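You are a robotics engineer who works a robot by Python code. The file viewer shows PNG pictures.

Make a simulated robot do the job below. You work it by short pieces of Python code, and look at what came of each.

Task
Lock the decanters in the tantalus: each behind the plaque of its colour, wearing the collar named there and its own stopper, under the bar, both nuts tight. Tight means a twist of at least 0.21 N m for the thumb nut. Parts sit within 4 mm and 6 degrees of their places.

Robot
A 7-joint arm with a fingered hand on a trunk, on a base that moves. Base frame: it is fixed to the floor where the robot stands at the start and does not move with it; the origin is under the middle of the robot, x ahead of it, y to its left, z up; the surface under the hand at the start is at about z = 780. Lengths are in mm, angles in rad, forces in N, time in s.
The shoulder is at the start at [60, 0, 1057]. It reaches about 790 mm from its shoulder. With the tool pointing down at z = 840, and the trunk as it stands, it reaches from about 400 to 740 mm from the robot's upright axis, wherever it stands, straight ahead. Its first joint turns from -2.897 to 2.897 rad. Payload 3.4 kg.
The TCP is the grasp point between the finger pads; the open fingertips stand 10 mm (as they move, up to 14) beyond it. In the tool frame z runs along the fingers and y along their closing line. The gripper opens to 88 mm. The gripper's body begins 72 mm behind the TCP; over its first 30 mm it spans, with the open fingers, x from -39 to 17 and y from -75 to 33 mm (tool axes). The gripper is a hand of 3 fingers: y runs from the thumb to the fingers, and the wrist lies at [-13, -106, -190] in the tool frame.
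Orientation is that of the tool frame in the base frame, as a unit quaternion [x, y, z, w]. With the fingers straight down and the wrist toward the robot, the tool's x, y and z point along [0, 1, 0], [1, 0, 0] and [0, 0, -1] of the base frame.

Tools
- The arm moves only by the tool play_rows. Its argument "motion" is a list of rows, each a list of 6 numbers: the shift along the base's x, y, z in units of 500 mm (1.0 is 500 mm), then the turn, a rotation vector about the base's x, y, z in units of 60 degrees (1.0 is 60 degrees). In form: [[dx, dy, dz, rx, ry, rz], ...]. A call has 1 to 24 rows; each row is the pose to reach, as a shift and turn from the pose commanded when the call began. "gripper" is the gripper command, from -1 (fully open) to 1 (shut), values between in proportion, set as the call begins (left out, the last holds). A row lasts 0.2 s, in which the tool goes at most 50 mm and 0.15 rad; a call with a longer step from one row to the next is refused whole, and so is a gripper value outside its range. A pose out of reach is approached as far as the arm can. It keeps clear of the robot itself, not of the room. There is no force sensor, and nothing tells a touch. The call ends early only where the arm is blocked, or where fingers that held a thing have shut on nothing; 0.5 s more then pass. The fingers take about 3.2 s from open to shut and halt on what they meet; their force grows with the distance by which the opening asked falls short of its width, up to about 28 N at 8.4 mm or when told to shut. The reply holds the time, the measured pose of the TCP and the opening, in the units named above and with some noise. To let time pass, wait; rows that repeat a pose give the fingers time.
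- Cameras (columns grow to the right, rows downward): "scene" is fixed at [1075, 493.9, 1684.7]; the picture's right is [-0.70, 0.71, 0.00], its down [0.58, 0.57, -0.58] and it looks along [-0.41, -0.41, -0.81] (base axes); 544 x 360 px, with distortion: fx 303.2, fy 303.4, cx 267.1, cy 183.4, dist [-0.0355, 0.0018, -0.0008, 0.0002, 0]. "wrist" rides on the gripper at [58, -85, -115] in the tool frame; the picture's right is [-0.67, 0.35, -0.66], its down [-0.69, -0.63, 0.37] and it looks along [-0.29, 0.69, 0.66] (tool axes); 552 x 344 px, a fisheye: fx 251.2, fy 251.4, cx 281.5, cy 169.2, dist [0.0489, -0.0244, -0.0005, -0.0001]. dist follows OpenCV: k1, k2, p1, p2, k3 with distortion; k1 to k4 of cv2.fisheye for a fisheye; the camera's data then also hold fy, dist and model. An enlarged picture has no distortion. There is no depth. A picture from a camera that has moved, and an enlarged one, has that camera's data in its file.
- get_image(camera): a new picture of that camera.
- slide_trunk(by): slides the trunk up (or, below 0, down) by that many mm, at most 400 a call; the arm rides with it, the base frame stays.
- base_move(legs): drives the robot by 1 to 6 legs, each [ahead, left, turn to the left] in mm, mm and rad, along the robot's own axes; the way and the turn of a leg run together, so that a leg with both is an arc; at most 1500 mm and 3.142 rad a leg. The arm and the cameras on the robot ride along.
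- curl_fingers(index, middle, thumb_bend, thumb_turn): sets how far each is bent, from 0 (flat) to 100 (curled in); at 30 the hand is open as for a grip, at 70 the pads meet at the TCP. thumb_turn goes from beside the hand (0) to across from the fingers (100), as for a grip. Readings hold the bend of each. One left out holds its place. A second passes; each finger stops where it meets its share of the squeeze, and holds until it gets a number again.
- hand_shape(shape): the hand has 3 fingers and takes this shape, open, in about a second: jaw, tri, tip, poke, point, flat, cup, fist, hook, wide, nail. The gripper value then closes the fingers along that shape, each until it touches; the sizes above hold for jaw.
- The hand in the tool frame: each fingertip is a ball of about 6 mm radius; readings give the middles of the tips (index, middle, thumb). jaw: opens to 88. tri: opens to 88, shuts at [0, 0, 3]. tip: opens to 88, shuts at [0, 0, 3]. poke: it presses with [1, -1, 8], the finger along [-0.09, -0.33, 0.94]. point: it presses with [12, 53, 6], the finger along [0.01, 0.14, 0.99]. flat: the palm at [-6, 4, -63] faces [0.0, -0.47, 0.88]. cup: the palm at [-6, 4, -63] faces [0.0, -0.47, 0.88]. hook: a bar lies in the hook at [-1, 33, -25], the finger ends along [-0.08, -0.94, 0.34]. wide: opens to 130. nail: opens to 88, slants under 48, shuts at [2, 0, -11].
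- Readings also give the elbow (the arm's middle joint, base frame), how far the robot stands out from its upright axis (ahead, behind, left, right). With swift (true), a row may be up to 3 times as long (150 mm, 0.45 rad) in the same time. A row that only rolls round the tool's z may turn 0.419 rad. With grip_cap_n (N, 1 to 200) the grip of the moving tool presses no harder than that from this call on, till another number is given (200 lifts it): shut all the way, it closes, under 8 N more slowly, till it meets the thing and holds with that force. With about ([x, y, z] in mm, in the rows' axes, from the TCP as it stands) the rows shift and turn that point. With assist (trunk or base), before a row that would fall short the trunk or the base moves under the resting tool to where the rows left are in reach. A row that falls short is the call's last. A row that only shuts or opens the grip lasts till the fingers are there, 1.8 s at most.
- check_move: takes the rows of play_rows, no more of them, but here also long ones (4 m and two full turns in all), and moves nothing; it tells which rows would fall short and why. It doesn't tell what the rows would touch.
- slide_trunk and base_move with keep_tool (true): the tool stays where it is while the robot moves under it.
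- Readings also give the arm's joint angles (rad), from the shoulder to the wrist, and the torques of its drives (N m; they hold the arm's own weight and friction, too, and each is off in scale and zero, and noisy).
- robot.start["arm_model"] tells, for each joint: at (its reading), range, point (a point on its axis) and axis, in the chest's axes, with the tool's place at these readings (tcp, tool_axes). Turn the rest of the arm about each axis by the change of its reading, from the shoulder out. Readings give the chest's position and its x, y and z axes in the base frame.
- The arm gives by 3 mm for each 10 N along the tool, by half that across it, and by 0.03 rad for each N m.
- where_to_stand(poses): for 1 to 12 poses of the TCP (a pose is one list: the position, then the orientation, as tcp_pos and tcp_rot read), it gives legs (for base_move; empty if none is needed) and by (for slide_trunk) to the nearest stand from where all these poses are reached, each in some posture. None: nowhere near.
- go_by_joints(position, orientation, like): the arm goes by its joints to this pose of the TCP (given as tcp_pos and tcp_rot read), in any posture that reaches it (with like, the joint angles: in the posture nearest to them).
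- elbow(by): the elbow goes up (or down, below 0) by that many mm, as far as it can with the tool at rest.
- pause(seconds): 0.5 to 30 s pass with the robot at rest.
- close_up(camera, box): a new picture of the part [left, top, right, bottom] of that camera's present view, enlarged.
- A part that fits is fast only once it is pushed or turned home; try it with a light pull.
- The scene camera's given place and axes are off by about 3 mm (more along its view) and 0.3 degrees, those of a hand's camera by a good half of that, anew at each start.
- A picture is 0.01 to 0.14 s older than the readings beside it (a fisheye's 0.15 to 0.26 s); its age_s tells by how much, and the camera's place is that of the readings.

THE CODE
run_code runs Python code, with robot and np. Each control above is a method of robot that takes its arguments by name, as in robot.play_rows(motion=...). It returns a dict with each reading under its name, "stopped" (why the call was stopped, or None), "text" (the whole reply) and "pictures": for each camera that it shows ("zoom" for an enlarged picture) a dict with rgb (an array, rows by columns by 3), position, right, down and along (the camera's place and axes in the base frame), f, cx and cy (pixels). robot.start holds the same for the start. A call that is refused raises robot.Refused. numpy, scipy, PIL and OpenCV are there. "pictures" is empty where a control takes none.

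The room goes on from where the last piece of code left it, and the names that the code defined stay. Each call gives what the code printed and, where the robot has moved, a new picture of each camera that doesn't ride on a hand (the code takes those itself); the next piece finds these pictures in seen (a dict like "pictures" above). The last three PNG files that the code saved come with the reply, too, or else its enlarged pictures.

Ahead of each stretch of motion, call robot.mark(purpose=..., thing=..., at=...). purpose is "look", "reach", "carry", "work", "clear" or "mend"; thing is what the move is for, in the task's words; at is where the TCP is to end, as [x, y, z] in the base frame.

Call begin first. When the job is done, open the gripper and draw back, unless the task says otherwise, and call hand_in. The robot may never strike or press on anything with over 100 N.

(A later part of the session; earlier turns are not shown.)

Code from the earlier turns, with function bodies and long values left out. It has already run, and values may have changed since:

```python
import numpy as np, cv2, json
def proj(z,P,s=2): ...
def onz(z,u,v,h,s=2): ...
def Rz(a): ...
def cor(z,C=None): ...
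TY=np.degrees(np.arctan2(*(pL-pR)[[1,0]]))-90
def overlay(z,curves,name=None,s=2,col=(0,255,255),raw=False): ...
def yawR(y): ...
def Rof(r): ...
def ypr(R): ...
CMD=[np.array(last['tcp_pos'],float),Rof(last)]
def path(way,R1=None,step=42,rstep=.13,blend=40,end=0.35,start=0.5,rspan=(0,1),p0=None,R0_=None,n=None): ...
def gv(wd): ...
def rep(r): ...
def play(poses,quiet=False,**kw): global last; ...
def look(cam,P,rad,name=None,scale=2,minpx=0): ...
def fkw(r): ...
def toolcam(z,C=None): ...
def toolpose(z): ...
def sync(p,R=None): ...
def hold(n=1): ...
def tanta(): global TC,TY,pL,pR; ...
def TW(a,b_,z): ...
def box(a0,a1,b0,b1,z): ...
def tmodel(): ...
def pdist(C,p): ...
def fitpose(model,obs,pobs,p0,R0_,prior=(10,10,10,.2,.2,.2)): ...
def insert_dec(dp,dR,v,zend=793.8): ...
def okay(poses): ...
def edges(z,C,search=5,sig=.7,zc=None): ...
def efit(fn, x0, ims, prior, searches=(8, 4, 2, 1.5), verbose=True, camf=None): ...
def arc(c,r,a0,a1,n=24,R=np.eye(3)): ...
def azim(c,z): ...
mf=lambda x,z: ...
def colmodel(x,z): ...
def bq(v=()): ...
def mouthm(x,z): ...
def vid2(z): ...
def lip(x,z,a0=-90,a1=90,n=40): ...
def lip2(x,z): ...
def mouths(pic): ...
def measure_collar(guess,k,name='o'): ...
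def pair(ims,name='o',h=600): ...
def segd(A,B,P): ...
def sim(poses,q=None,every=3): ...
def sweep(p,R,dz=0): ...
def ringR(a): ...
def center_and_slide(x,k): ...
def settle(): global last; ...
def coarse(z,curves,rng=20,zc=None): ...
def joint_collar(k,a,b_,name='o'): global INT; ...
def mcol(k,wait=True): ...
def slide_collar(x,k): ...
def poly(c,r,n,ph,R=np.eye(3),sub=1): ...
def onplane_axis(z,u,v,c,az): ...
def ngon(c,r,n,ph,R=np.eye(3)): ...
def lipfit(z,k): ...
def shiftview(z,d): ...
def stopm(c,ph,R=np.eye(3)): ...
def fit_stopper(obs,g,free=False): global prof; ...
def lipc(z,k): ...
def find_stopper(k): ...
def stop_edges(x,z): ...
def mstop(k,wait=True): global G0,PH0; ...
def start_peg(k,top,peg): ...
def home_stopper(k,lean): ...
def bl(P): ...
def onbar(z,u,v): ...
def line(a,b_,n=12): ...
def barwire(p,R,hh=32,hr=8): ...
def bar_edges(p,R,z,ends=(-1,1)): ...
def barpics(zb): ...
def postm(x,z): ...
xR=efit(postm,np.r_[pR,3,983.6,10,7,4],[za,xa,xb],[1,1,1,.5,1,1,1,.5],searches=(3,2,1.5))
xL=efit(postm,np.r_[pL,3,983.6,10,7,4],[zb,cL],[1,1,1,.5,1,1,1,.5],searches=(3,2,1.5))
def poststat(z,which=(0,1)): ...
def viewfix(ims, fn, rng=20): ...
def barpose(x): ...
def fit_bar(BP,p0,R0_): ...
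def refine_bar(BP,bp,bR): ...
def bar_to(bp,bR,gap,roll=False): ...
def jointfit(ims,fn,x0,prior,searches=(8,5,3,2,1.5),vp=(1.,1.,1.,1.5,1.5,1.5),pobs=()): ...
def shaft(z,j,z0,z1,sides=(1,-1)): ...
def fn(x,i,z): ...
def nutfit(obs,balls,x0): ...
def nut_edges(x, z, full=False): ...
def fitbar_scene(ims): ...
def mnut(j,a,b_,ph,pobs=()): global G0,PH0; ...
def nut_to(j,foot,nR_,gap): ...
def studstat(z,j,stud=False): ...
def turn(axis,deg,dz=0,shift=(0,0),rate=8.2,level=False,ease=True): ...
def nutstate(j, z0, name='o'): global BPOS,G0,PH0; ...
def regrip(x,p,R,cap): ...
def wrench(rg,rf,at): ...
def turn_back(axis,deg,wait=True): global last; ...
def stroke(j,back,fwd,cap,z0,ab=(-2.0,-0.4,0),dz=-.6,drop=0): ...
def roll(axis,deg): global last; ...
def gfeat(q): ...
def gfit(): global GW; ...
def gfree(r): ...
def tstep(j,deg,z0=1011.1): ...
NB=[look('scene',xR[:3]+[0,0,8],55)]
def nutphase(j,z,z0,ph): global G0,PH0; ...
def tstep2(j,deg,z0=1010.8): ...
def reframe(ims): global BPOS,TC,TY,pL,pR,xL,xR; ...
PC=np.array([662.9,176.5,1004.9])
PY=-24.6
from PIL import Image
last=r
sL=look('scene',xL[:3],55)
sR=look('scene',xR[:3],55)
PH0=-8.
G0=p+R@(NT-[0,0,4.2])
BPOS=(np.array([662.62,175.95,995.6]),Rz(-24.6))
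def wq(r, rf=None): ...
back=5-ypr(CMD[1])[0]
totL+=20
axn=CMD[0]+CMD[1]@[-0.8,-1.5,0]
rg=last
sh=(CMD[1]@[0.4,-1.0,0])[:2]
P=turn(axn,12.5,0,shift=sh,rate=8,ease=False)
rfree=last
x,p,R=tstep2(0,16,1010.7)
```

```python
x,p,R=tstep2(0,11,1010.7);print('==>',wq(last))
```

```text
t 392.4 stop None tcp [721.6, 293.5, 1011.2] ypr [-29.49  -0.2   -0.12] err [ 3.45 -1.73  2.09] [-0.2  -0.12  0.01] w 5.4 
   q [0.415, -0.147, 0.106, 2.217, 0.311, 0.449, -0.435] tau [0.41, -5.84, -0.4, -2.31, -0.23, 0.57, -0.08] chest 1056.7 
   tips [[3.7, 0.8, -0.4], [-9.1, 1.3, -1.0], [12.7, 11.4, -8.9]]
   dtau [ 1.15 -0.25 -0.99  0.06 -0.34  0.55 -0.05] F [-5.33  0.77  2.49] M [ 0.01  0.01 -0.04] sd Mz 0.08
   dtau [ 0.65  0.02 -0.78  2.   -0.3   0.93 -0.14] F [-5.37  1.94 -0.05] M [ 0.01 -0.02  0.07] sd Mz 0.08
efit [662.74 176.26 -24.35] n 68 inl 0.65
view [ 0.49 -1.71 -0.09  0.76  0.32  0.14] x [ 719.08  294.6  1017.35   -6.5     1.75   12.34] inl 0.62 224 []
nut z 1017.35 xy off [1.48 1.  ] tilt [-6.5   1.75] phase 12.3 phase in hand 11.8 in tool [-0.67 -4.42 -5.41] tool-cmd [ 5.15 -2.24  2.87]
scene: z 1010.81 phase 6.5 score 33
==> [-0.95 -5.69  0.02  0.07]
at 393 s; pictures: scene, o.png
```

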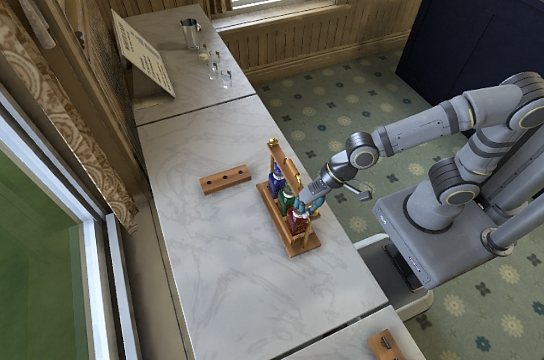

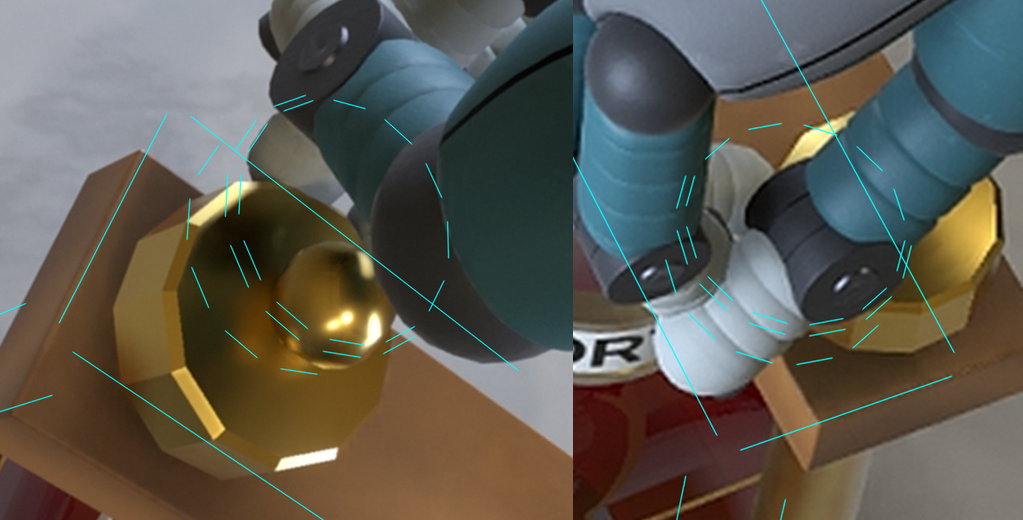

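```python
print(last['text'])
z1=look('scene',TW(0,40,900),210);z2=look('wrist',xL[:3]+[0,0,8],80);z3=look('scene',xL[:3]+[0,0,12],70)
pair([z1['rgb']],'a',h=720);pair([z2['rgb'],z3['rgb']],'o',h=640)
```

```text
time: 392.4
tcp_pos: [721.6, 293.5, 1011.2]
tcp_rot: [0.864, 0.504, 0.0, 0.002]
width: 5.4
shape: jaw
bend: [73.0, 73.0, 79.0, 95.0]
fingertips: [[3.7, 0.8, -0.4], [-9.1, 1.3, -1.0], [12.7, 11.4, -8.9]]
joint angles: [0.415, -0.147, 0.106, 2.217, 0.311, 0.449, -0.435]
joint torques: [0.41, -5.84, -0.4, -2.31, -0.23, 0.57, -0.08]
elbow: [405.3, 521.1, 1319.4]
trunk travel left (down, up): [-530.0, 60.0]
robot x, y, heading: [348.7, 540.1, -0.409]
stands out: [479.0, 276.0, 271.0, 275.0]
chest position: [351.1, 543.8, 1056.7]
chest axes: [[0.9191, -0.394, -0.0004], [0.394, 0.9191, -0.0005], [0.0006, 0.0003, 1.0]]
at 393 s; pictures: a.png, o.png
```

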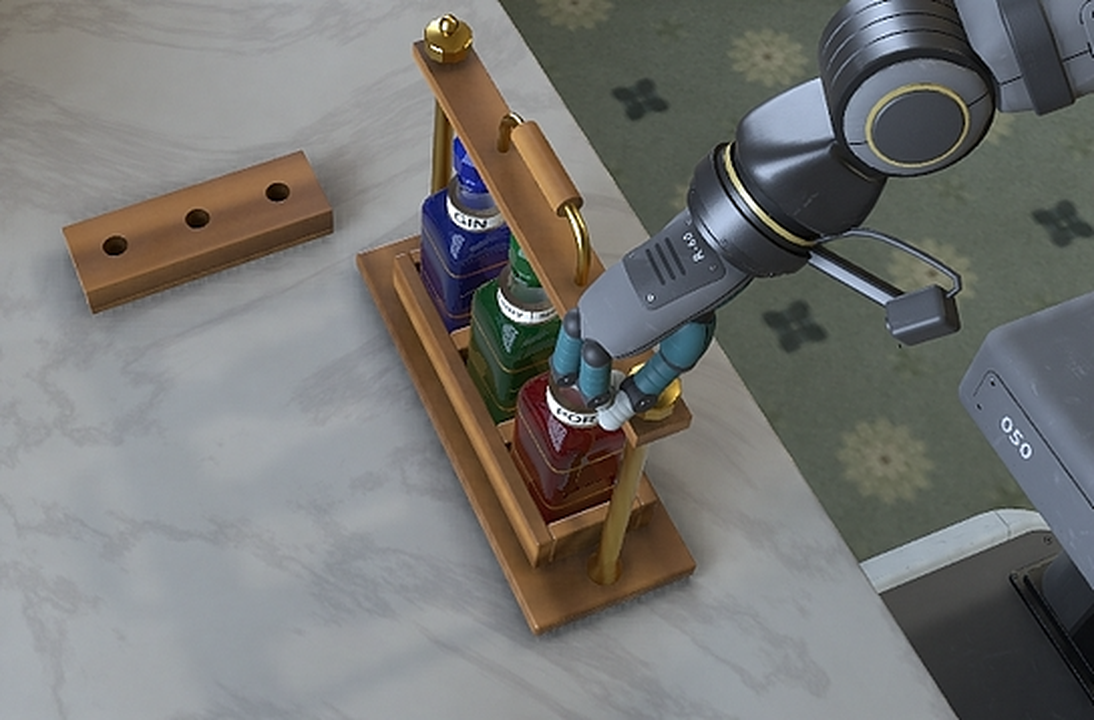

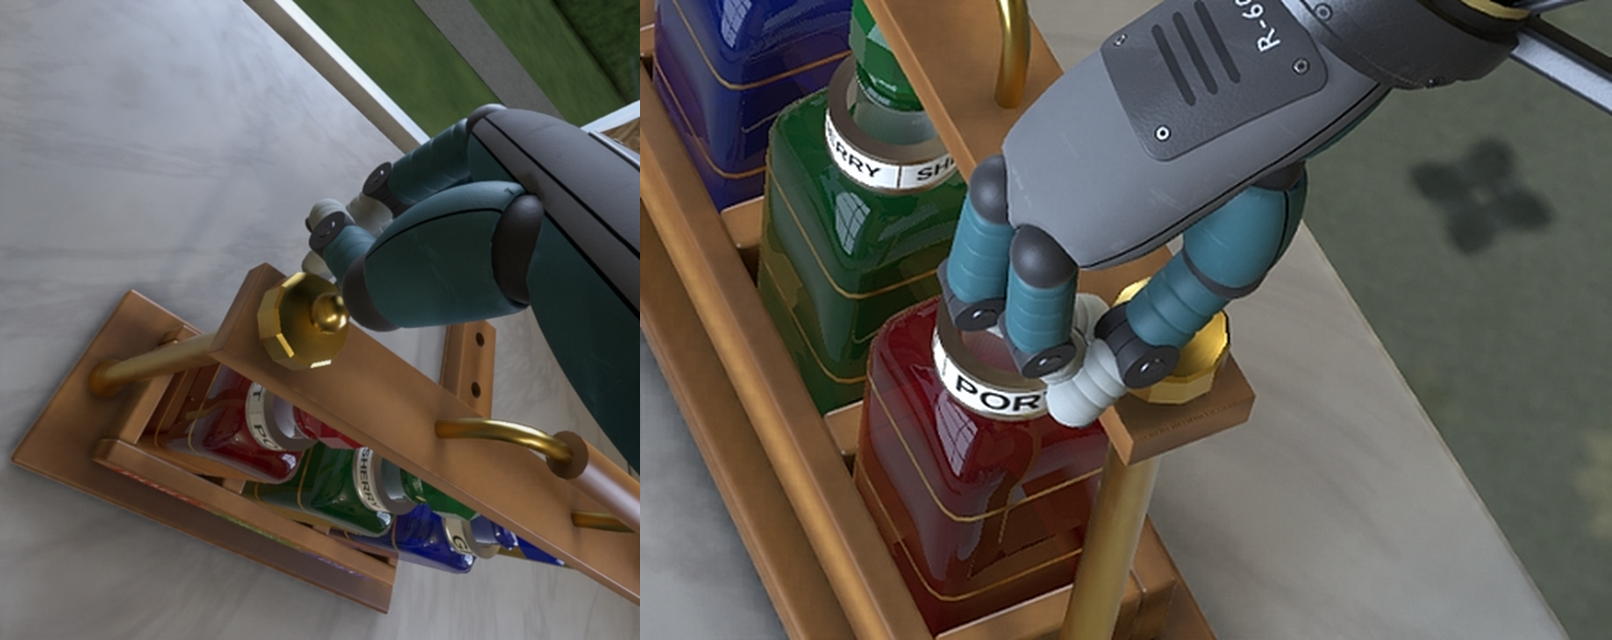

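```python
Uv=Rz(TY)@[1,0,0]
c0=CMD[0].copy()
robot.mark(purpose='mend',thing='tantalus',at=(c0+Uv*21-[0,0,2.5]).tolist())
P=[(c0+Uv*d-[0,0,min(d,14)*.18],CMD[1].copy()) for d in (2,5,8,10.5,12.5,14,15.5,17,19,21)]
play(P);settle();rep(last);print(wq(last))
sL=look('scene',xL[:3],55);sR=look('scene',xR[:3],55)
z1=look('scene',TW(0,40,900),210);z2=look('wrist',xL[:3]+[0,0,8],60)
BPOS=(np.array([662.75,176.25,995.6]),Rz(-24.6))
pair([z1['rgb']],'a',h=720);pair([z2['rgb'],overlay(sL,bar_edges(*BPOS,cor(sL))),overlay(sR,bar_edges(*BPOS,cor(sR)))],'o',h=450)
```

```text
STOPPED time: 393.4
tcp_pos: [722.4, 292.5, 1012.0]
tcp_rot: [0.865, 0.502, 0.0, 0.003]
width: 3.9
shape: jaw
bend: [71.0, 70.0, 78.0, 96.0]
fingertips: [[3.1, 5.6, 0.5], [-8.7, 5.1, 2.8], [11.2, 5.3, -3.1]]
joint angles: [0.417, -0.143, 0.11, 2.211, 0.304, 0.449, -0.424]
joint torques: [1.65, -5.51, -0.92, -3.45, -0.58, 0.14, -0.09]
elbow: [405.3, 527.4, 1319.6]
joints allow a turn about the tool's z of: [0.0, -2.967]
trunk travel left (down, up): [-530.0, 60.0]
robot x, y, heading: [348.6, 540.2, -0.409]
stands out: [481.0, 276.0, 271.0, 275.0]
chest position: [351.0, 544.3, 1056.6]
chest axes: [[0.9192, -0.3939, -0.0002], [0.3939, 0.9192, -0.0009], [0.0005, 0.0007, 1.0]]
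stopped in row 1: the held thing left the tool; the commanded pose is now the measured one
Traceback (most recent call last):
  File "code140", line 5, in <module>
    play(P);settle();rep(last);print(wq(last))
    ~~~~^^^
  File "code16", line 45, in play
    print('STOPPED',r['text']);CMD[0]=np.array(r['tcp_pos'],float);CMD[1]=Rof(r);raise RuntimeError('stopped')
                                                                                 ^^^^^^^^^^^^^^^^^^^^^^^^^^^^^
RuntimeError: stopped
at 393 s; pictures: scene
```

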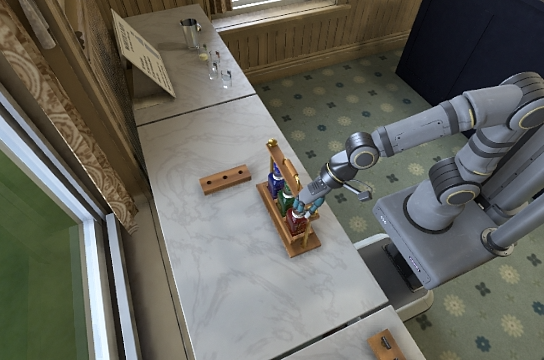

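```python
print(wq(last))
sL=look('scene',xL[:3],55);sR=look('scene',xR[:3],55)
z2=look('wrist',xL[:3]+[0,0,8],60)
BPOS=(np.array([662.75,176.25,995.6]),Rz(-24.6))
pair([z2['rgb']],'a',h=720);pair([overlay(sL,bar_edges(*BPOS,cor(sL))),overlay(sR,bar_edges(*BPOS,cor(sR)))],'o',h=500)
```

```text
[-3.72 -4.51 -0.06 -0.  ]
at 393 s; pictures: a.png, o.png
```

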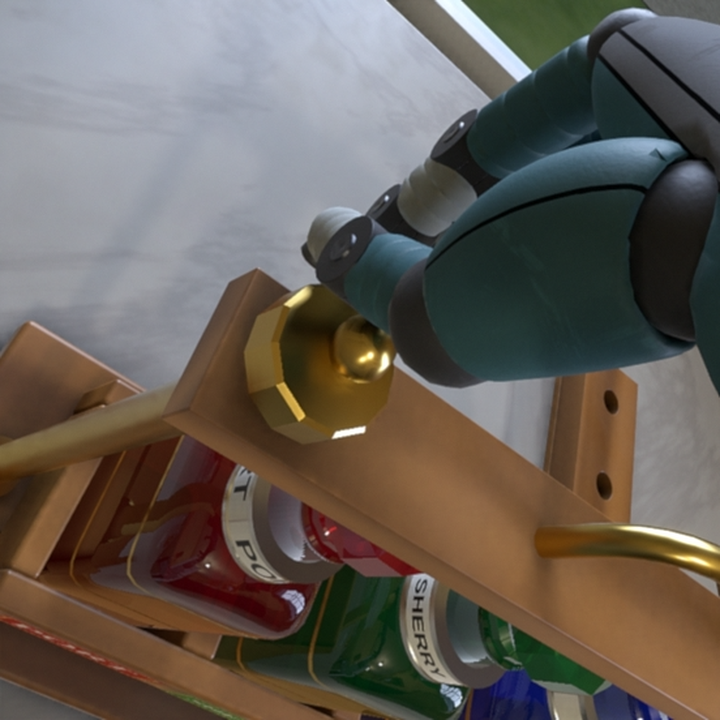

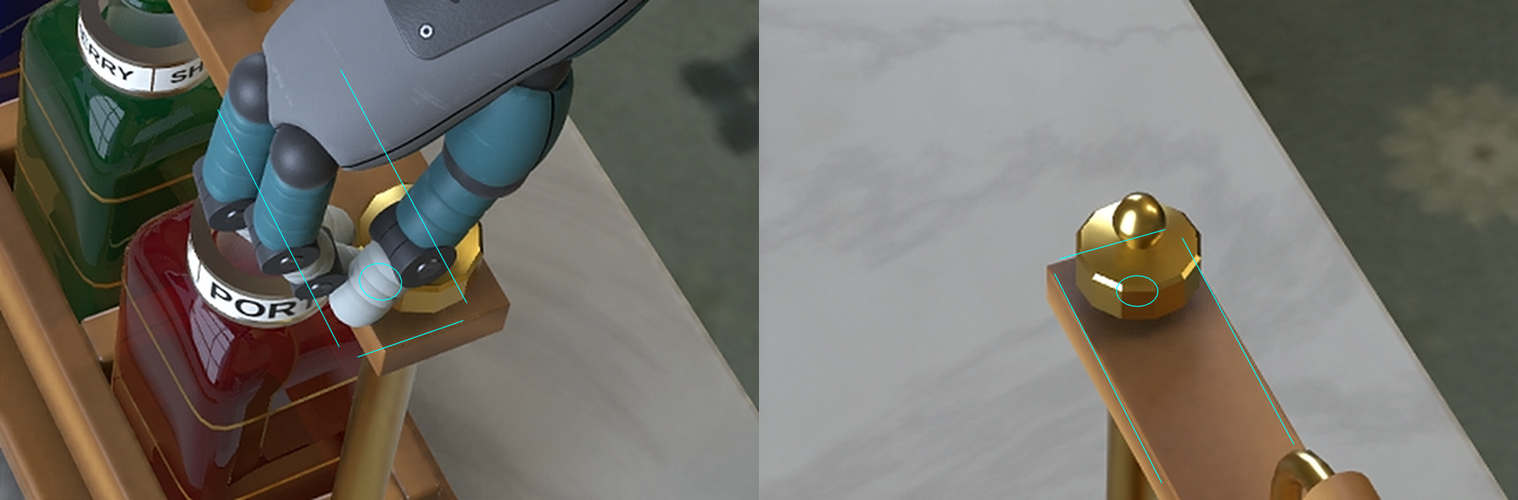

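```python
c0=CMD[0].copy();Rt=CMD[1].copy();aw=Rt@[.5,.87,0];aw[2]=0
robot.mark(purpose='mend',thing='left thumb nut',at=(c0+aw*8+[0,0,26]).tolist())
P=[(c0+aw*d+[0,0,h],Rt) for d,h in ((2.5,0),(5,0),(7.5,2),(8,12),(8,22),(8,26))]
play(P)
play(hold(),gripper=gv(42),grip_cap_n=20);settle();rep(last)
sL=look('scene',xL[:3],55);sR=look('scene',xR[:3],55)
xL0,xR0=xL.copy(),xR.copy()
reframe([sL,sR]);PC=np.r_[BPOS[0][:2],1004.9];PY=ypr(BPOS[1]@yawR(0))[0];print(PC,PY)
z2=look('wrist',xL[:3]+[0,0,8],60)
pair([z2['rgb']],'a',h=720);pair([overlay(sL,bar_edges(*BPOS,cor(sL))),overlay(sR,bar_edges(*BPOS,cor(sR)))],'o',h=500)
```

```text
STOPPED time: 394.8
tcp_pos: [728.0, 293.3, 1028.9]
tcp_rot: [0.864, 0.504, 0.001, 0.003]
width: 0.7
shape: jaw
bend: [74.0, 74.0, 77.0, 95.0]
fingertips: [[4.9, -3.1, -1.6], [-8.9, -4.1, -1.2], [14.0, 5.9, -4.2]]
joint angles: [0.421, -0.148, 0.127, 2.157, 0.264, 0.503, -0.37]
joint torques: [-0.14, -5.93, 0.53, -4.75, 0.01, -0.27, 0.11]
elbow: [406.8, 524.8, 1319.4]
joints allow a turn about the tool's z of: [0.0, -2.793]
trunk travel left (down, up): [-530.0, 60.0]
robot x, y, heading: [348.5, 540.2, -0.409]
stands out: [482.0, 276.0, 271.0, 275.0]
chest position: [350.1, 545.1, 1056.9]
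chest axes: [[0.9192, -0.3939, 0.0006], [0.3939, 0.9192, -0.0005], [-0.0004, 0.0007, 1.0]]
stopped in row 5: the held thing left the tool; the commanded pose is now the measured one
Traceback (most recent call last):
  File "code142", line 4, in <module>
    play(P)
    ~~~~^^^
  File "code16", line 45, in play
    print('STOPPED',r['text']);CMD[0]=np.array(r['tcp_pos'],float);CMD[1]=Rof(r);raise RuntimeError('stopped')
                                                                                 ^^^^^^^^^^^^^^^^^^^^^^^^^^^^^
RuntimeError: stopped
at 395 s; pictures: scene
```

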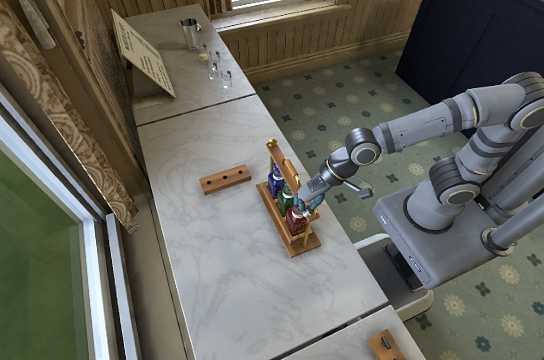

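```python
play([(CMD[0]+[0,0,12],CMD[1].copy())],gripper=gv(42),grip_cap_n=20);settle();rep(last)
sL=look('scene',xL[:3],55);sR=look('scene',xR[:3],55)
xL0,xR0=xL.copy(),xR.copy()
reframe([sL,sR]);PC=np.r_[BPOS[0][:2],1004.9];PY=np.degrees(np.arctan2(BPOS[1][1,0],BPOS[1][0,0]));print(PC,PY)
z2=look('wrist',xL[:3]+[0,0,8],60)
pair([z2['rgb']],'a',h=720);pair([overlay(sL,bar_edges(*BPOS,cor(sL))),overlay(sR,bar_edges(*BPOS,cor(sR)))],'o',h=500)
```

```text
t 395.6 stop None tcp [727.5, 294.0, 1039.9] ypr [-29.43  -0.45  -0.13] err [-0.5  0.7 -1. ] [-0.21  0.14  0.06] w 37.6 
   q [0.422, -0.166, 0.127, 2.136, 0.251, 0.539, -0.356] tau [-0.23, -5.34, 0.38, -4.62, 0.1, -0.33, 0.06] chest 1056.9 
   tips [[3.0, 27.5, 2.8], [-9.4, 24.5, 2.9], [3.2, -27.3, 2.1]]
t 396.1 stop None tcp [727.5, 294.0, 1039.8] ypr [-29.33  -0.4   -0.23] err [-0.5  0.7 -1.1] [-0.16  0.04  0.16] w 42.8 
   q [0.422, -0.164, 0.127, 2.136, 0.253, 0.539, -0.356] tau [-0.18, -5.51, 0.37, -4.44, 0.06, -0.33, 0.07] chest 1056.9 
   tips [[4.1, 28.3, 2.9], [-10.1, 26.0, 3.1], [1.0, -28.3, 1.5]]
efit [661.89 182.89 -23.26] n 77 inl 0.78
frame [ 662.3   182.47 1004.91] -23.474208363738768 [ 713.98  301.49 1005.  ] [ 610.61   63.46 1004.81]
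[ 661.89  182.89 1004.9 ] -23.261441604723398
at 396 s; pictures: scene, a.png, o.png
```

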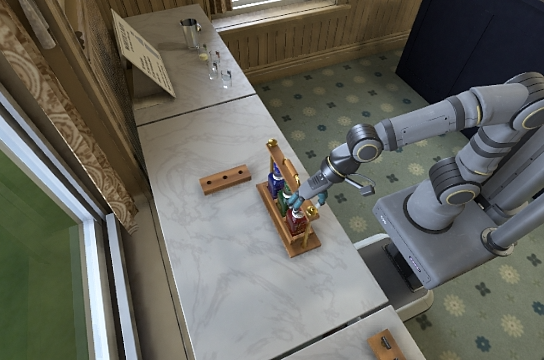

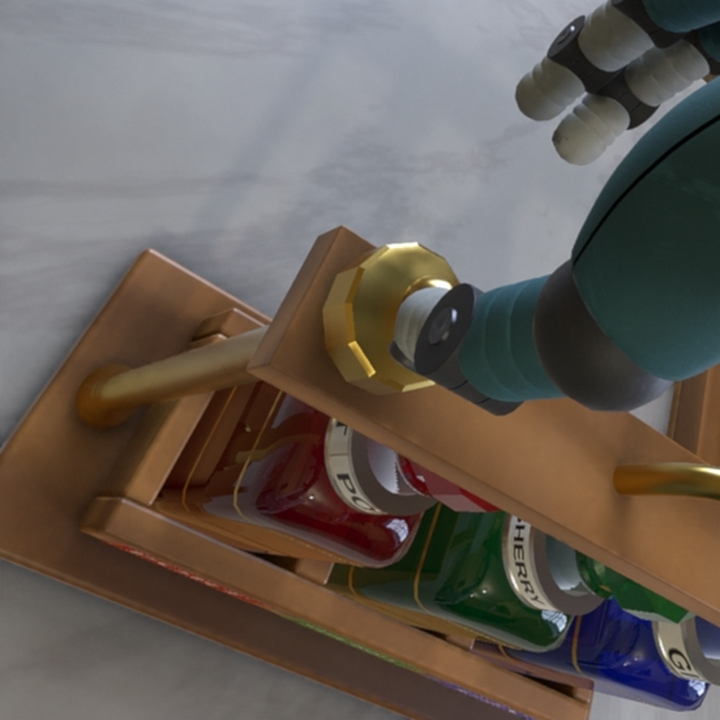

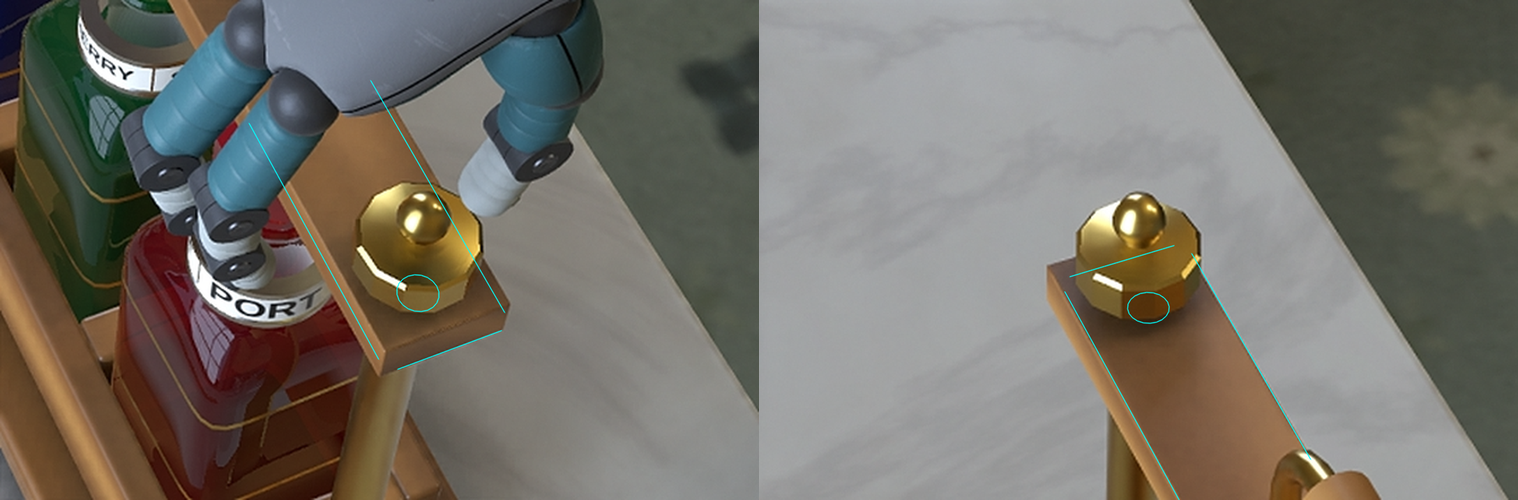

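```python
def nutxy(z,g,z0=1010.9):
    global G0,PH0
    G0=np.r_[g[:2],z0];best=None
    for PH0 in (0,7.5,15,22.5):
        f=lambda y,zz:nut_edges(np.r_[y[:2],z0,0,0,y[2]],zz)
        g1=onz(cor(z),*proj(cor(z),G0+coarse(z,f(np.r_[G0[:2],PH0],cor(z)),12))[0],z0)
        y=efit(f,np.r_[g1[:2],PH0],[z],[1,1,10],searches=(3,2,1.5,1.2),verbose=False);zc=cor(z)
        sc=sum(np.exp(-((((proj(zc,C,1)-E)*n).sum(1))[ok]/.5)**2).sum() for C in f(y,zc) for E,n,ok in [edges(z,C,1.5)])
        if best is None or sc>best[0]: best=(sc,y)
    print('nutxy',best);return best[1]
k=sL['rgb'].shape[0]*2/500
nL=nutxy(sL,onz(cor(sL),419*k,238*k,1011));nR=nutxy(sR,onz(cor(sR),(1139-759)*k,246*k,1011))
PC=np.r_[(nL[:2]+nR[:2])/2,1004.9];PY=np.degrees(np.arctan2(*(nL-nR)[[1,0]]))-90;print(PC,PY,np.linalg.norm((nL-nR)[:2]))
new=fitbar_scene([sL,sR]);old=(np.array([662.75,176.25,995.6]),Rz(-24.6));Q=new[1]@old[1].T
xL[:2]=(new[0]+Q@(xL0[:3]-old[0]))[:2];xR[:2]=(new[0]+Q@(xR0[:3]-old[0]))[:2];BPOS=new
pL,pR=xL[:3],xR[:3];TC=(pL+pR)/2;TY=np.degrees(np.arctan2(*(pL-pR)[[1,0]]))-90;print(TC,TY,pL,pR)
def nc(n,z):
    global G0,PH0
    G0=np.r_[n[:2],1010.9];PH0=n[2];return nut_edges(np.r_[G0,0,0,PH0],cor(z))
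pair([overlay(sL,bar_edges(*BPOS,cor(sL))+nc(nL,sL),s=3)[300:900,600:1200],overlay(sR,bar_edges(*BPOS,cor(sR))+nc(nR,sR),s=3)[300:900,550:1150]],'o',h=700)
```

```text
nutxy (np.float64(46.78904035150085), array([710.19, 297.97,  26.05]))
nutxy (np.float64(51.42174920425016), array([608.88,  58.34,  -1.15]))
[ 659.53  178.16 1004.9 ] -22.91650670550156 260.1593431246827
efit [658.89 178.29 -22.71] n 88 inl 0.72
[ 659.31  177.88 1004.91] -22.926960950492287 [ 709.85  297.38 1005.  ] [ 608.76   58.37 1004.81]
at 396 s; pictures: o.png
```

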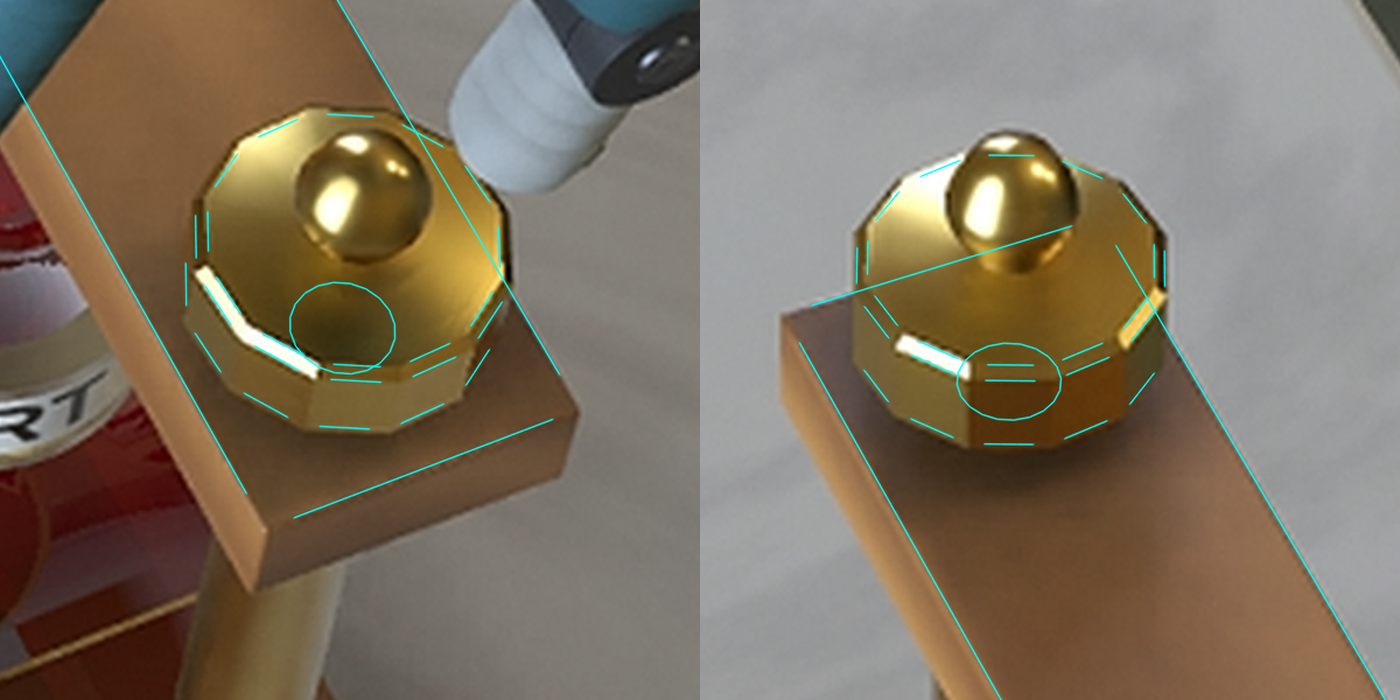

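```python
Rc=yawR(-19);WT=np.array([-1.0,-0.7,-1.8])
gp=np.r_[xL[:2],1010.8]-Rc@WT
robot.mark(purpose='mend',thing='left thumb nut',at=gp.tolist())
sync((np.array(last['tcp_pos'])+toolpose(z2)[0])/2-[0.3,0.3,0.5],Rof(last))
P=path([gp+[0,0,26],gp],Rc,step=14,blend=8,rspan=(0,.6));okay(P);play(P);settle();rep(last);rfree=last
x,p,R=nutstate(0,1010.8);NB.append(look('scene',xL[:3]+[0,0,8],55));nutphase(0,NB[-1],1010.8,26);sb0=NB[-1]
```

```text
t 397.5 stop None tcp [713.1, 297.4, 1011.6] ypr [-19.06  -0.09  -0.07] err [ 2.26 -0.7   2.6 ] [-0.09 -0.07 -0.06] w 42.0 
   q [0.344, -0.147, -0.026, 2.217, 0.522, 0.534, -0.826] tau [-0.28, -5.31, 0.54, -4.27, 0.16, -0.27, 0.09] chest 1056.9 
   tips [[4.4, 27.0, 2.5], [-10.1, 26.0, 3.1], [0.5, -28.5, 1.9]]
t 398.0 stop None tcp [713.1, 297.5, 1011.7] ypr [-19.06  -0.09  -0.07] err [ 2.26 -0.6   2.7 ] [-0.09 -0.07 -0.06] w 42.0 
   q [0.344, -0.147, -0.026, 2.217, 0.522, 0.534, -0.824] tau [-0.17, -5.7, 0.52, -4.43, 0.13, -0.19, 0.09] chest 1056.9 
   tips [[4.4, 27.0, 2.5], [-10.1, 26.0, 3.1], [0.5, -28.5, 1.9]]
efit [658.81 178.02 -22.72] n 85 inl 0.72
view [-0.07  1.12  2.87  0.3   0.05  1.06] x [ 709.65  297.92 1010.42    0.49    0.62   -3.27] inl 0.69 340 []
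nut z 1010.42 xy off [-0.2   0.54] tilt [0.49 0.62] phase 26.7 phase in hand 15.8 in tool [ 0.62 -3.78 -2.85] tool-cmd [ 2.17 -2.01 -1.43]
scene: z 1010.00 phase 10.8 score 37
at 398 s; pictures: scene, o.png
```

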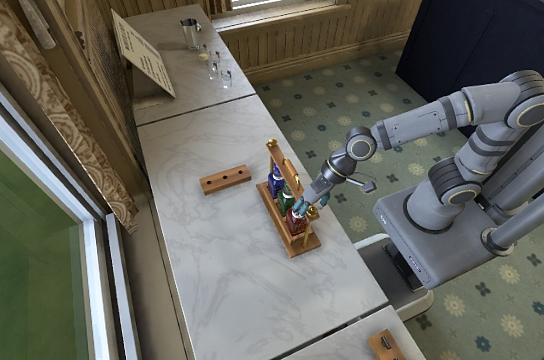

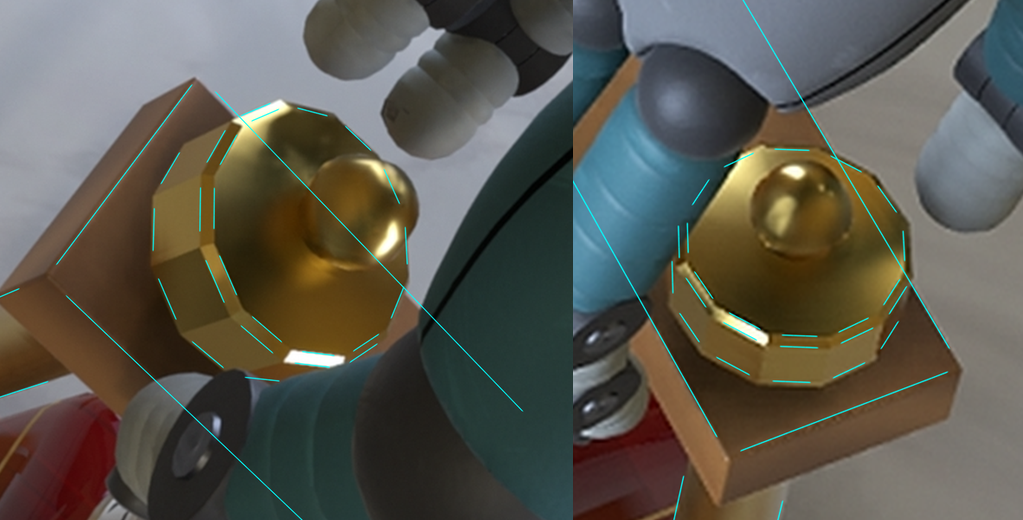

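```python
robot.mark(purpose='work',thing='left thumb nut',at=gp.tolist())
d=CMD[1]@[0.9,-2.0,0.3]
play([(CMD[0]+d,CMD[1])],gripper=gv(33),quiet=True);rfree=last
play(hold(),gripper=1,grip_cap_n=200);print(wq(last),wq(last,rfree))
x,p,R=nutstate(0,1010.8)
```

```text
t 401.2 stop None tcp [710.9, 299.9, 1010.3] ypr [-18.96  -0.09  -0.07] err [1.66 0.3  1.6 ] [-0.09 -0.07  0.04] w 18.6 
   q [0.344, -0.155, -0.028, 2.227, 0.525, 0.534, -0.833] tau [0.71, -5.8, -0.58, -4.91, 0.01, -0.72, 0.01] chest 1056.9 
   tips [[7.3, 15.2, 2.4], [-9.7, 15.4, 3.0], [-0.5, -17.1, 1.5]]
[-2.47  0.41 -0.49 -0.03] [-2.99 -1.29 -0.4   0.03]
efit [658.94 178.25 -22.73] n 87 inl 0.7
view [-0.57  0.63  0.75 -0.1  -0.2   0.03] x [ 709.8   298.02 1010.41    1.08   -0.06   27.65] inl 0.7 314 []
nut z 1010.41 xy off [-0.05  0.64] tilt [ 1.08 -0.06] phase 27.6 phase in hand 16.5 in tool [-1.37 -0.59 -1.83] tool-cmd [ 1.56 -0.48 -0.12]
at 401 s; pictures: scene, o.png
```

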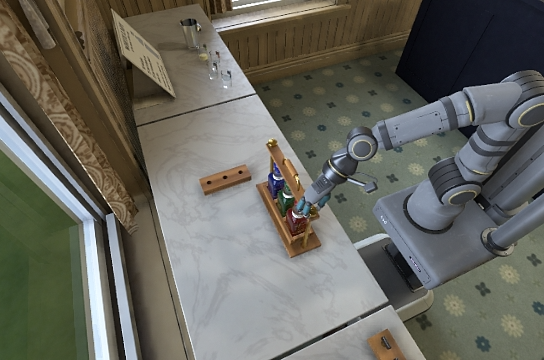

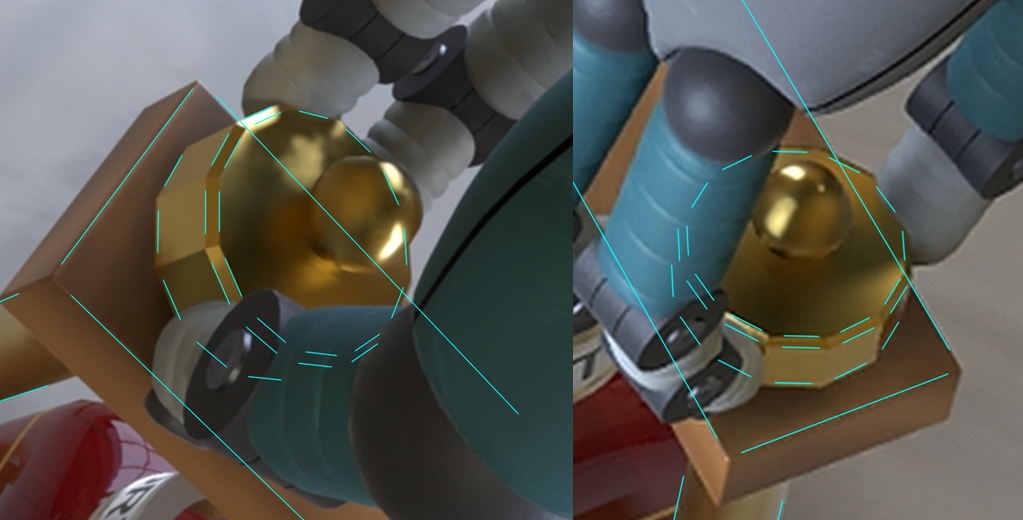

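```python
r0=last
axis=CMD[0]+CMD[1]@[-1.3,-0.6,0]
play(turn(axis,-12,0,rate=6),quiet=True);rg=last
play(hold(),gripper=gv(42),quiet=True);rf=last
rep(rg);rep(rf)
print('model',wq(rg),'release',wq(rg,rf),'vs grip',wq(rg,r0),np.array(rg['joint torques'])-rf['joint torques'],'lag',ypr(Rof(rg))[0]-ypr(Rof(rf))[0])
x,p,R=nutstate(0,1010.8);sb1=look('scene',xL[:3]+[0,0,8],55)
nutxy(sb0,xL);nutxy(sb1,xL)
def crop(z,k=4):
    im=Image.fromarray(z['rgb']);c=proj(cor(z),np.r_[xL[:2],1008],1)[0]
    return np.array(im.crop((int(c[0]-70),int(c[1]-70),int(c[0]+70),int(c[1]+70))).resize((140*k,140*k),Image.LANCZOS))
pair([crop(sb0),crop(sb1)],'a',h=560)
```

```text
t 402.4 stop None tcp [711.1, 300.0, 1010.1] ypr [-30.77  -0.04  -0.16] err [1.66 0.63 1.4 ] [-0.04 -0.16  0.23] w 17.5 
   q [0.419, -0.188, 0.106, 2.258, 0.293, 0.45, -0.4] tau [1.45, -5.64, -1.32, -5.06, -0.3, -1.05, 0.08] chest 1056.5 
   tips [[10.8, 13.6, 3.0], [-9.7, 15.4, 3.0], [-2.7, -17.1, 2.3]]
t 403.8 stop None tcp [709.8, 297.5, 1010.9] ypr [-30.92   0.     0.  ] err [ 0.36 -1.87  2.2 ] [0.   0.   0.08] w 41.8 
   q [0.422, -0.188, 0.106, 2.258, 0.29, 0.449, -0.394] tau [-0.21, -5.18, 0.41, -4.38, 0.06, -0.32, 0.07] chest 1055.2 
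   tips [[6.2, 26.6, 3.3], [-8.2, 26.7, 3.8], [0.6, -28.0, 1.5]]
model [-4.29  1.46 -0.22 -0.18] release [-4.35  1.44 -0.43 -0.17] vs grip [-2.49  0.73  0.78 -0.18] [ 1.66 -0.46 -1.73 -0.68 -0.36 -0.73  0.01] lag 0.15625507532157457
efit [658.92 178.3  -22.72] n 84 inl 0.73
view [ 1.13  0.63  2.63 -0.43  0.62 -0.69] x [ 709.86  297.8  1010.6     0.08    1.03   -3.54] inl 0.73 334 []
nut z 1010.6 xy off [0.01 0.43] tilt [0.08 1.03] phase 26.5 phase in hand 27.4 in tool [ 1.04 -1.02 -2.17] tool-cmd [ 0.76 -2.98 -0.28]
nutxy (np.float64(46.05571978989176), array([710.  , 298.15,  25.27]))
nutxy (np.float64(49.74148596733723), array([710.14, 298.02,  25.97]))
at 404 s; pictures: scene, o.png, a.png
```

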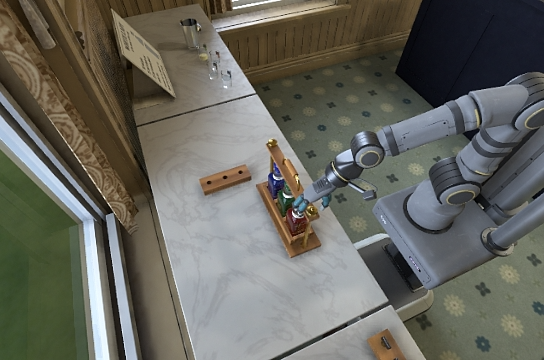

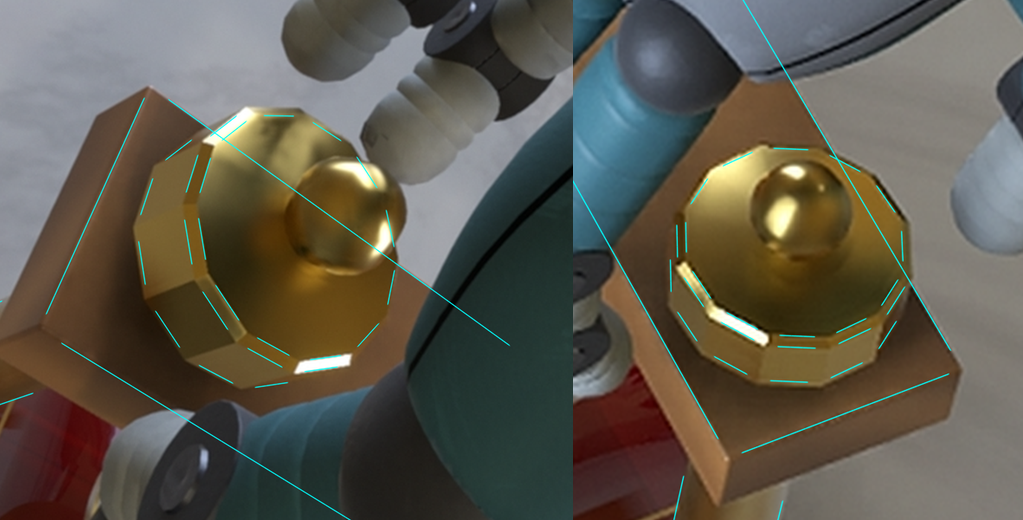

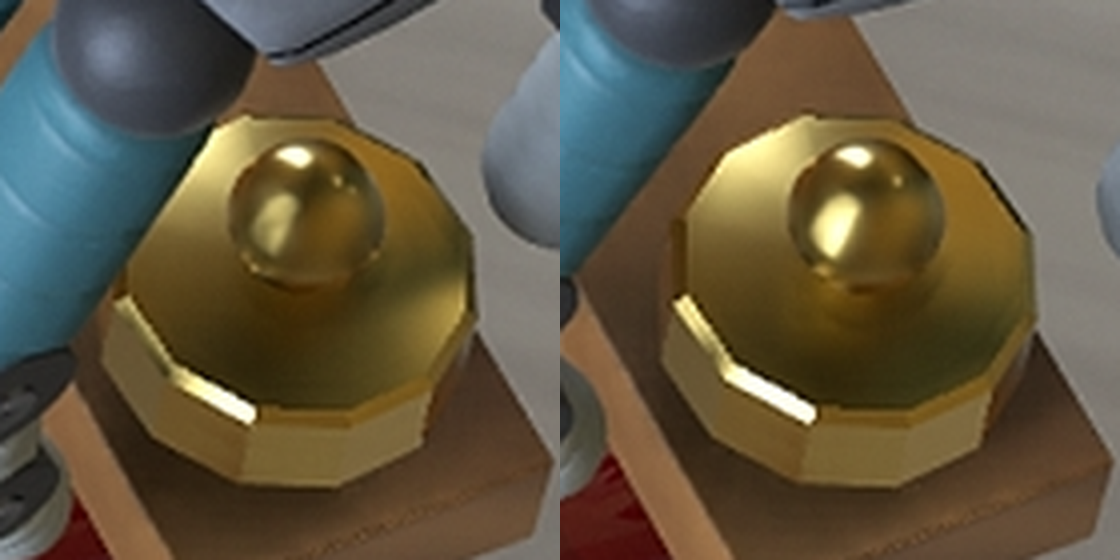

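```python
U=Rz(TY)@[1,0,0];V=Rz(TY)@[0,1,0]
end=CMD[0]-U*45+V*125+[0,0,105]
robot.mark(purpose='clear',thing='left thumb nut',at=end.tolist())
P=path([CMD[0]+[0,0,75],end],yawR(-45),blend=35,rspan=(.35,1));okay(P);sim(P,every=3)
play(P,gripper=-1);settle()
z1=look('scene',np.r_[TC[:2],890],190)
z2=look('wrist',np.r_[TC[:2],890],210)
pair([z1['rgb']],'a',h=900);pair([z2['rgb']],'o',h=900)
```

```text
0 [  -1.  131. 1028.] -31.0 [ 0.43 -0.22  0.11  2.24  0.27  0.51 -0.37] 0.0 elbow [-387.  231. 1319.] forearm-post [355, 238] hand [271, 103] cam [366, 173]
3 [ -21.  186. 1097.] -37.0 [ 0.48 -0.43  0.31  2.16  0.11  0.75  0.03] 0.0 elbow [-432.  263. 1308.] forearm-post [451, 316] hand [351, 179] cam [452, 261]
6 [ -46.  256. 1114.] -45.0 [ 0.51 -0.58  0.56  2.15  0.04  0.9   0.43] 0.0 elbow [-461.  291. 1291.] forearm-post [532, 368] hand [424, 227] cam [532, 325]
t 405.7 stop None tcp [717.2, 431.4, 1115.2] ypr [-45.23  -0.11  -0.04] err [ 0.52 -0.62  1.5 ] [-0.11 -0.04 -0.23] w 85.3 
   q [0.524, -0.574, 0.567, 2.133, 0.04, 0.908, 0.431] tau [-0.37, -1.35, -1.04, -4.61, -0.09, -0.27, 0.1] chest 1055.2 
   tips [[4.8, 49.4, 2.5], [-8.1, 49.5, 3.0], [0.1, -50.3, 0.6]]
at 406 s; pictures: scene, a.png, o.png
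```

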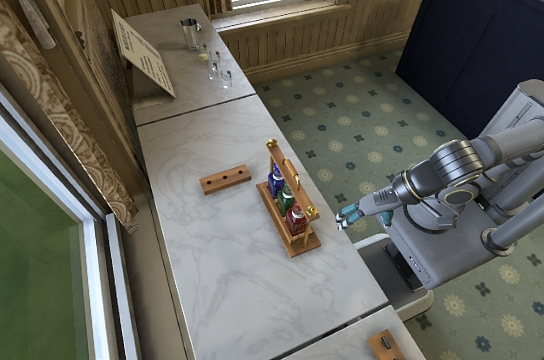

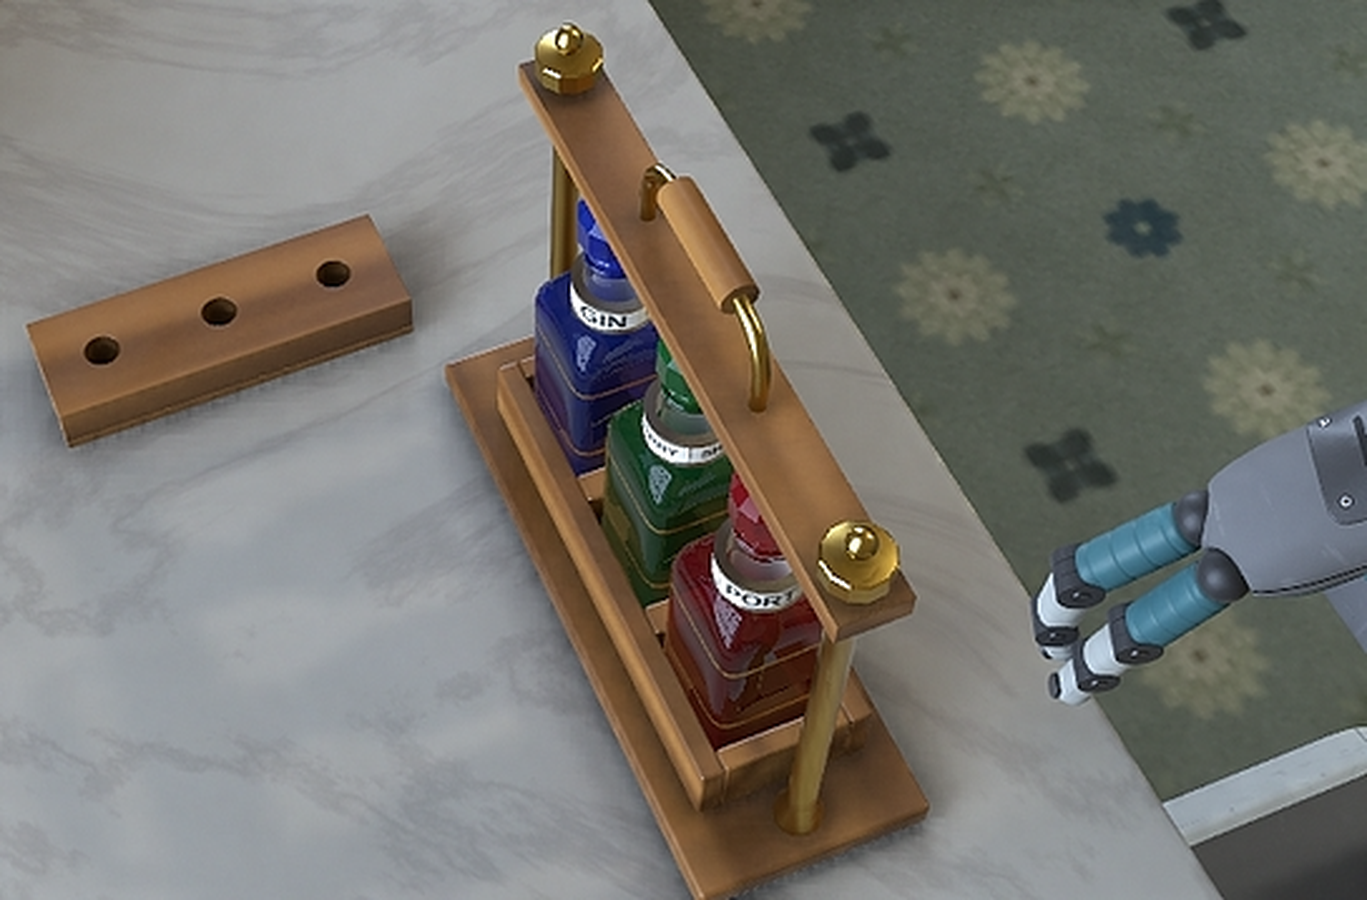

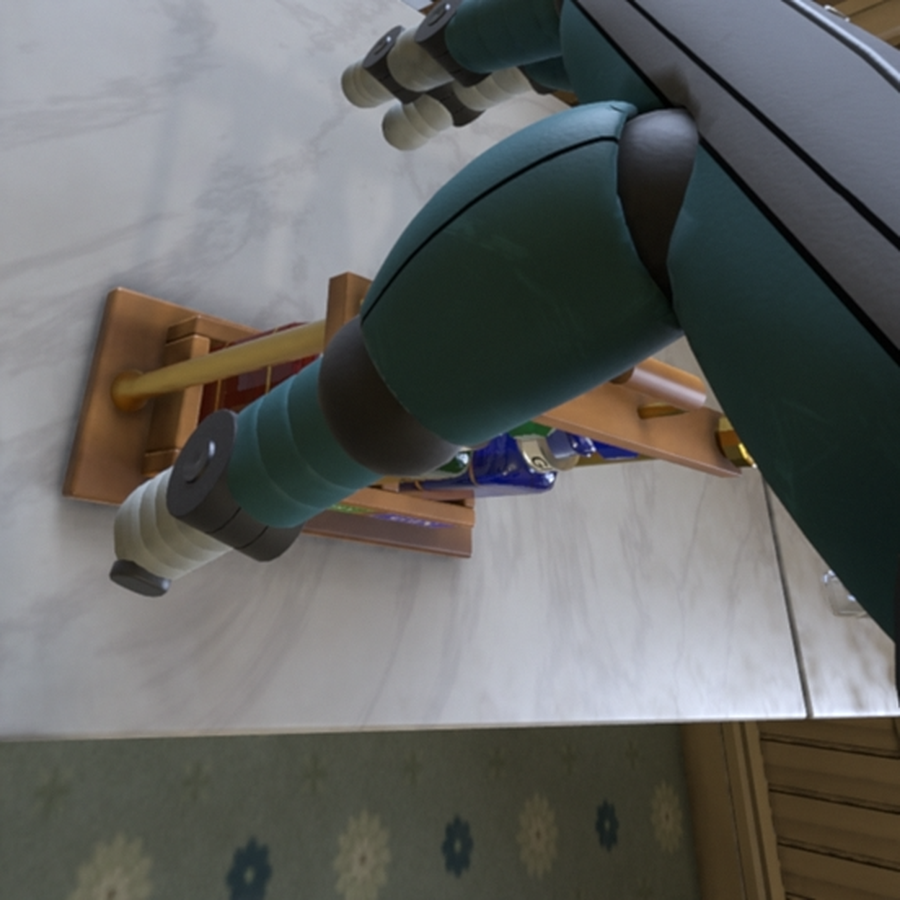

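```python
import types
fs=[k for k,v in globals().items() if isinstance(v,types.FunctionType) and v.__code__.co_filename.startswith('code')];print(fs)
zs=[look('scene',TW(0,v,895),75) for v in(-74,0,74)]
pair([z['rgb'][:,110:440] for z in zs],'a',h=620)
s0=robot.start['pictures']['scene']['rgb'];s1=robot.get_image(camera='scene')['pictures']['scene']['rgb'];pair([s0,s1],'o',h=540)
```

```text
['zoom', 'camR', 'ray', 'proj', 'onz', 'tri', 'rodr', 'fk', 'Rz', 'ik', 'uv', 'show', 'wimg', 'vid', 'orth', 'cor', 'bundle', 'rect', 'tl', 'rsq', 'sdf', 'res', 'circ', 'overlay', 'decmodel', 'yawR', 'Rof', 'ypr', 'torows', 'path', 'gv', 'rep', 'play', 'check', 'pix', 'look', 'fkw', 'mount', 'toolcam', 'toolpose', 'sync', 'hold', 'tanta', 'TW', 'box', 'tmodel', 'pdist', 'fitpose', 'insert_dec', 'okay', 'edges', 'efit', 'arc', 'azim', 'colmodel', 'mf', 'bq', 'mouthm', 'vid2', 'lip', 'lip2', 'mouths', 'measure_collar', 'joint_collar', 'slide_collar', 'pair', 'segd', 'sim', 'sweep', 'ringR', 'center_and_slide', 'mcol', 'settle', 'coarse', 'poly', 'onplane_axis', 'stopm', 'ngon', 'find_stopper', 'lipfit', 'shiftview', 'fit_stopper', 'lipc', 'stop_edges', 'mstop', 'start_peg', 'home_stopper', 'bl', 'onbar', 'line', 'barwire', 'bar_edges', 'barpics', 'postm', 'poststat', 'viewfix', 'barpose', 'fit_bar', 'jointfit', 'refine_bar', 'bar_to', 'shaft', 'fn', 'nutfit', 'nc', 'nut_edges', 'fitbar_scene', 'studstat', 'mnut', 'nut_to', 'turn', 'nutstate', 'turn_back', 'regrip', 'wrench', 'stroke', 'f', 'roll', 'tstep', 'gfeat', 'gfit', 'gfree', 'nutphase', 'tstep2', 'reframe', 'wq', 'nutxy', 'crop']
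at 406 s; pictures: a.png, o.png
```

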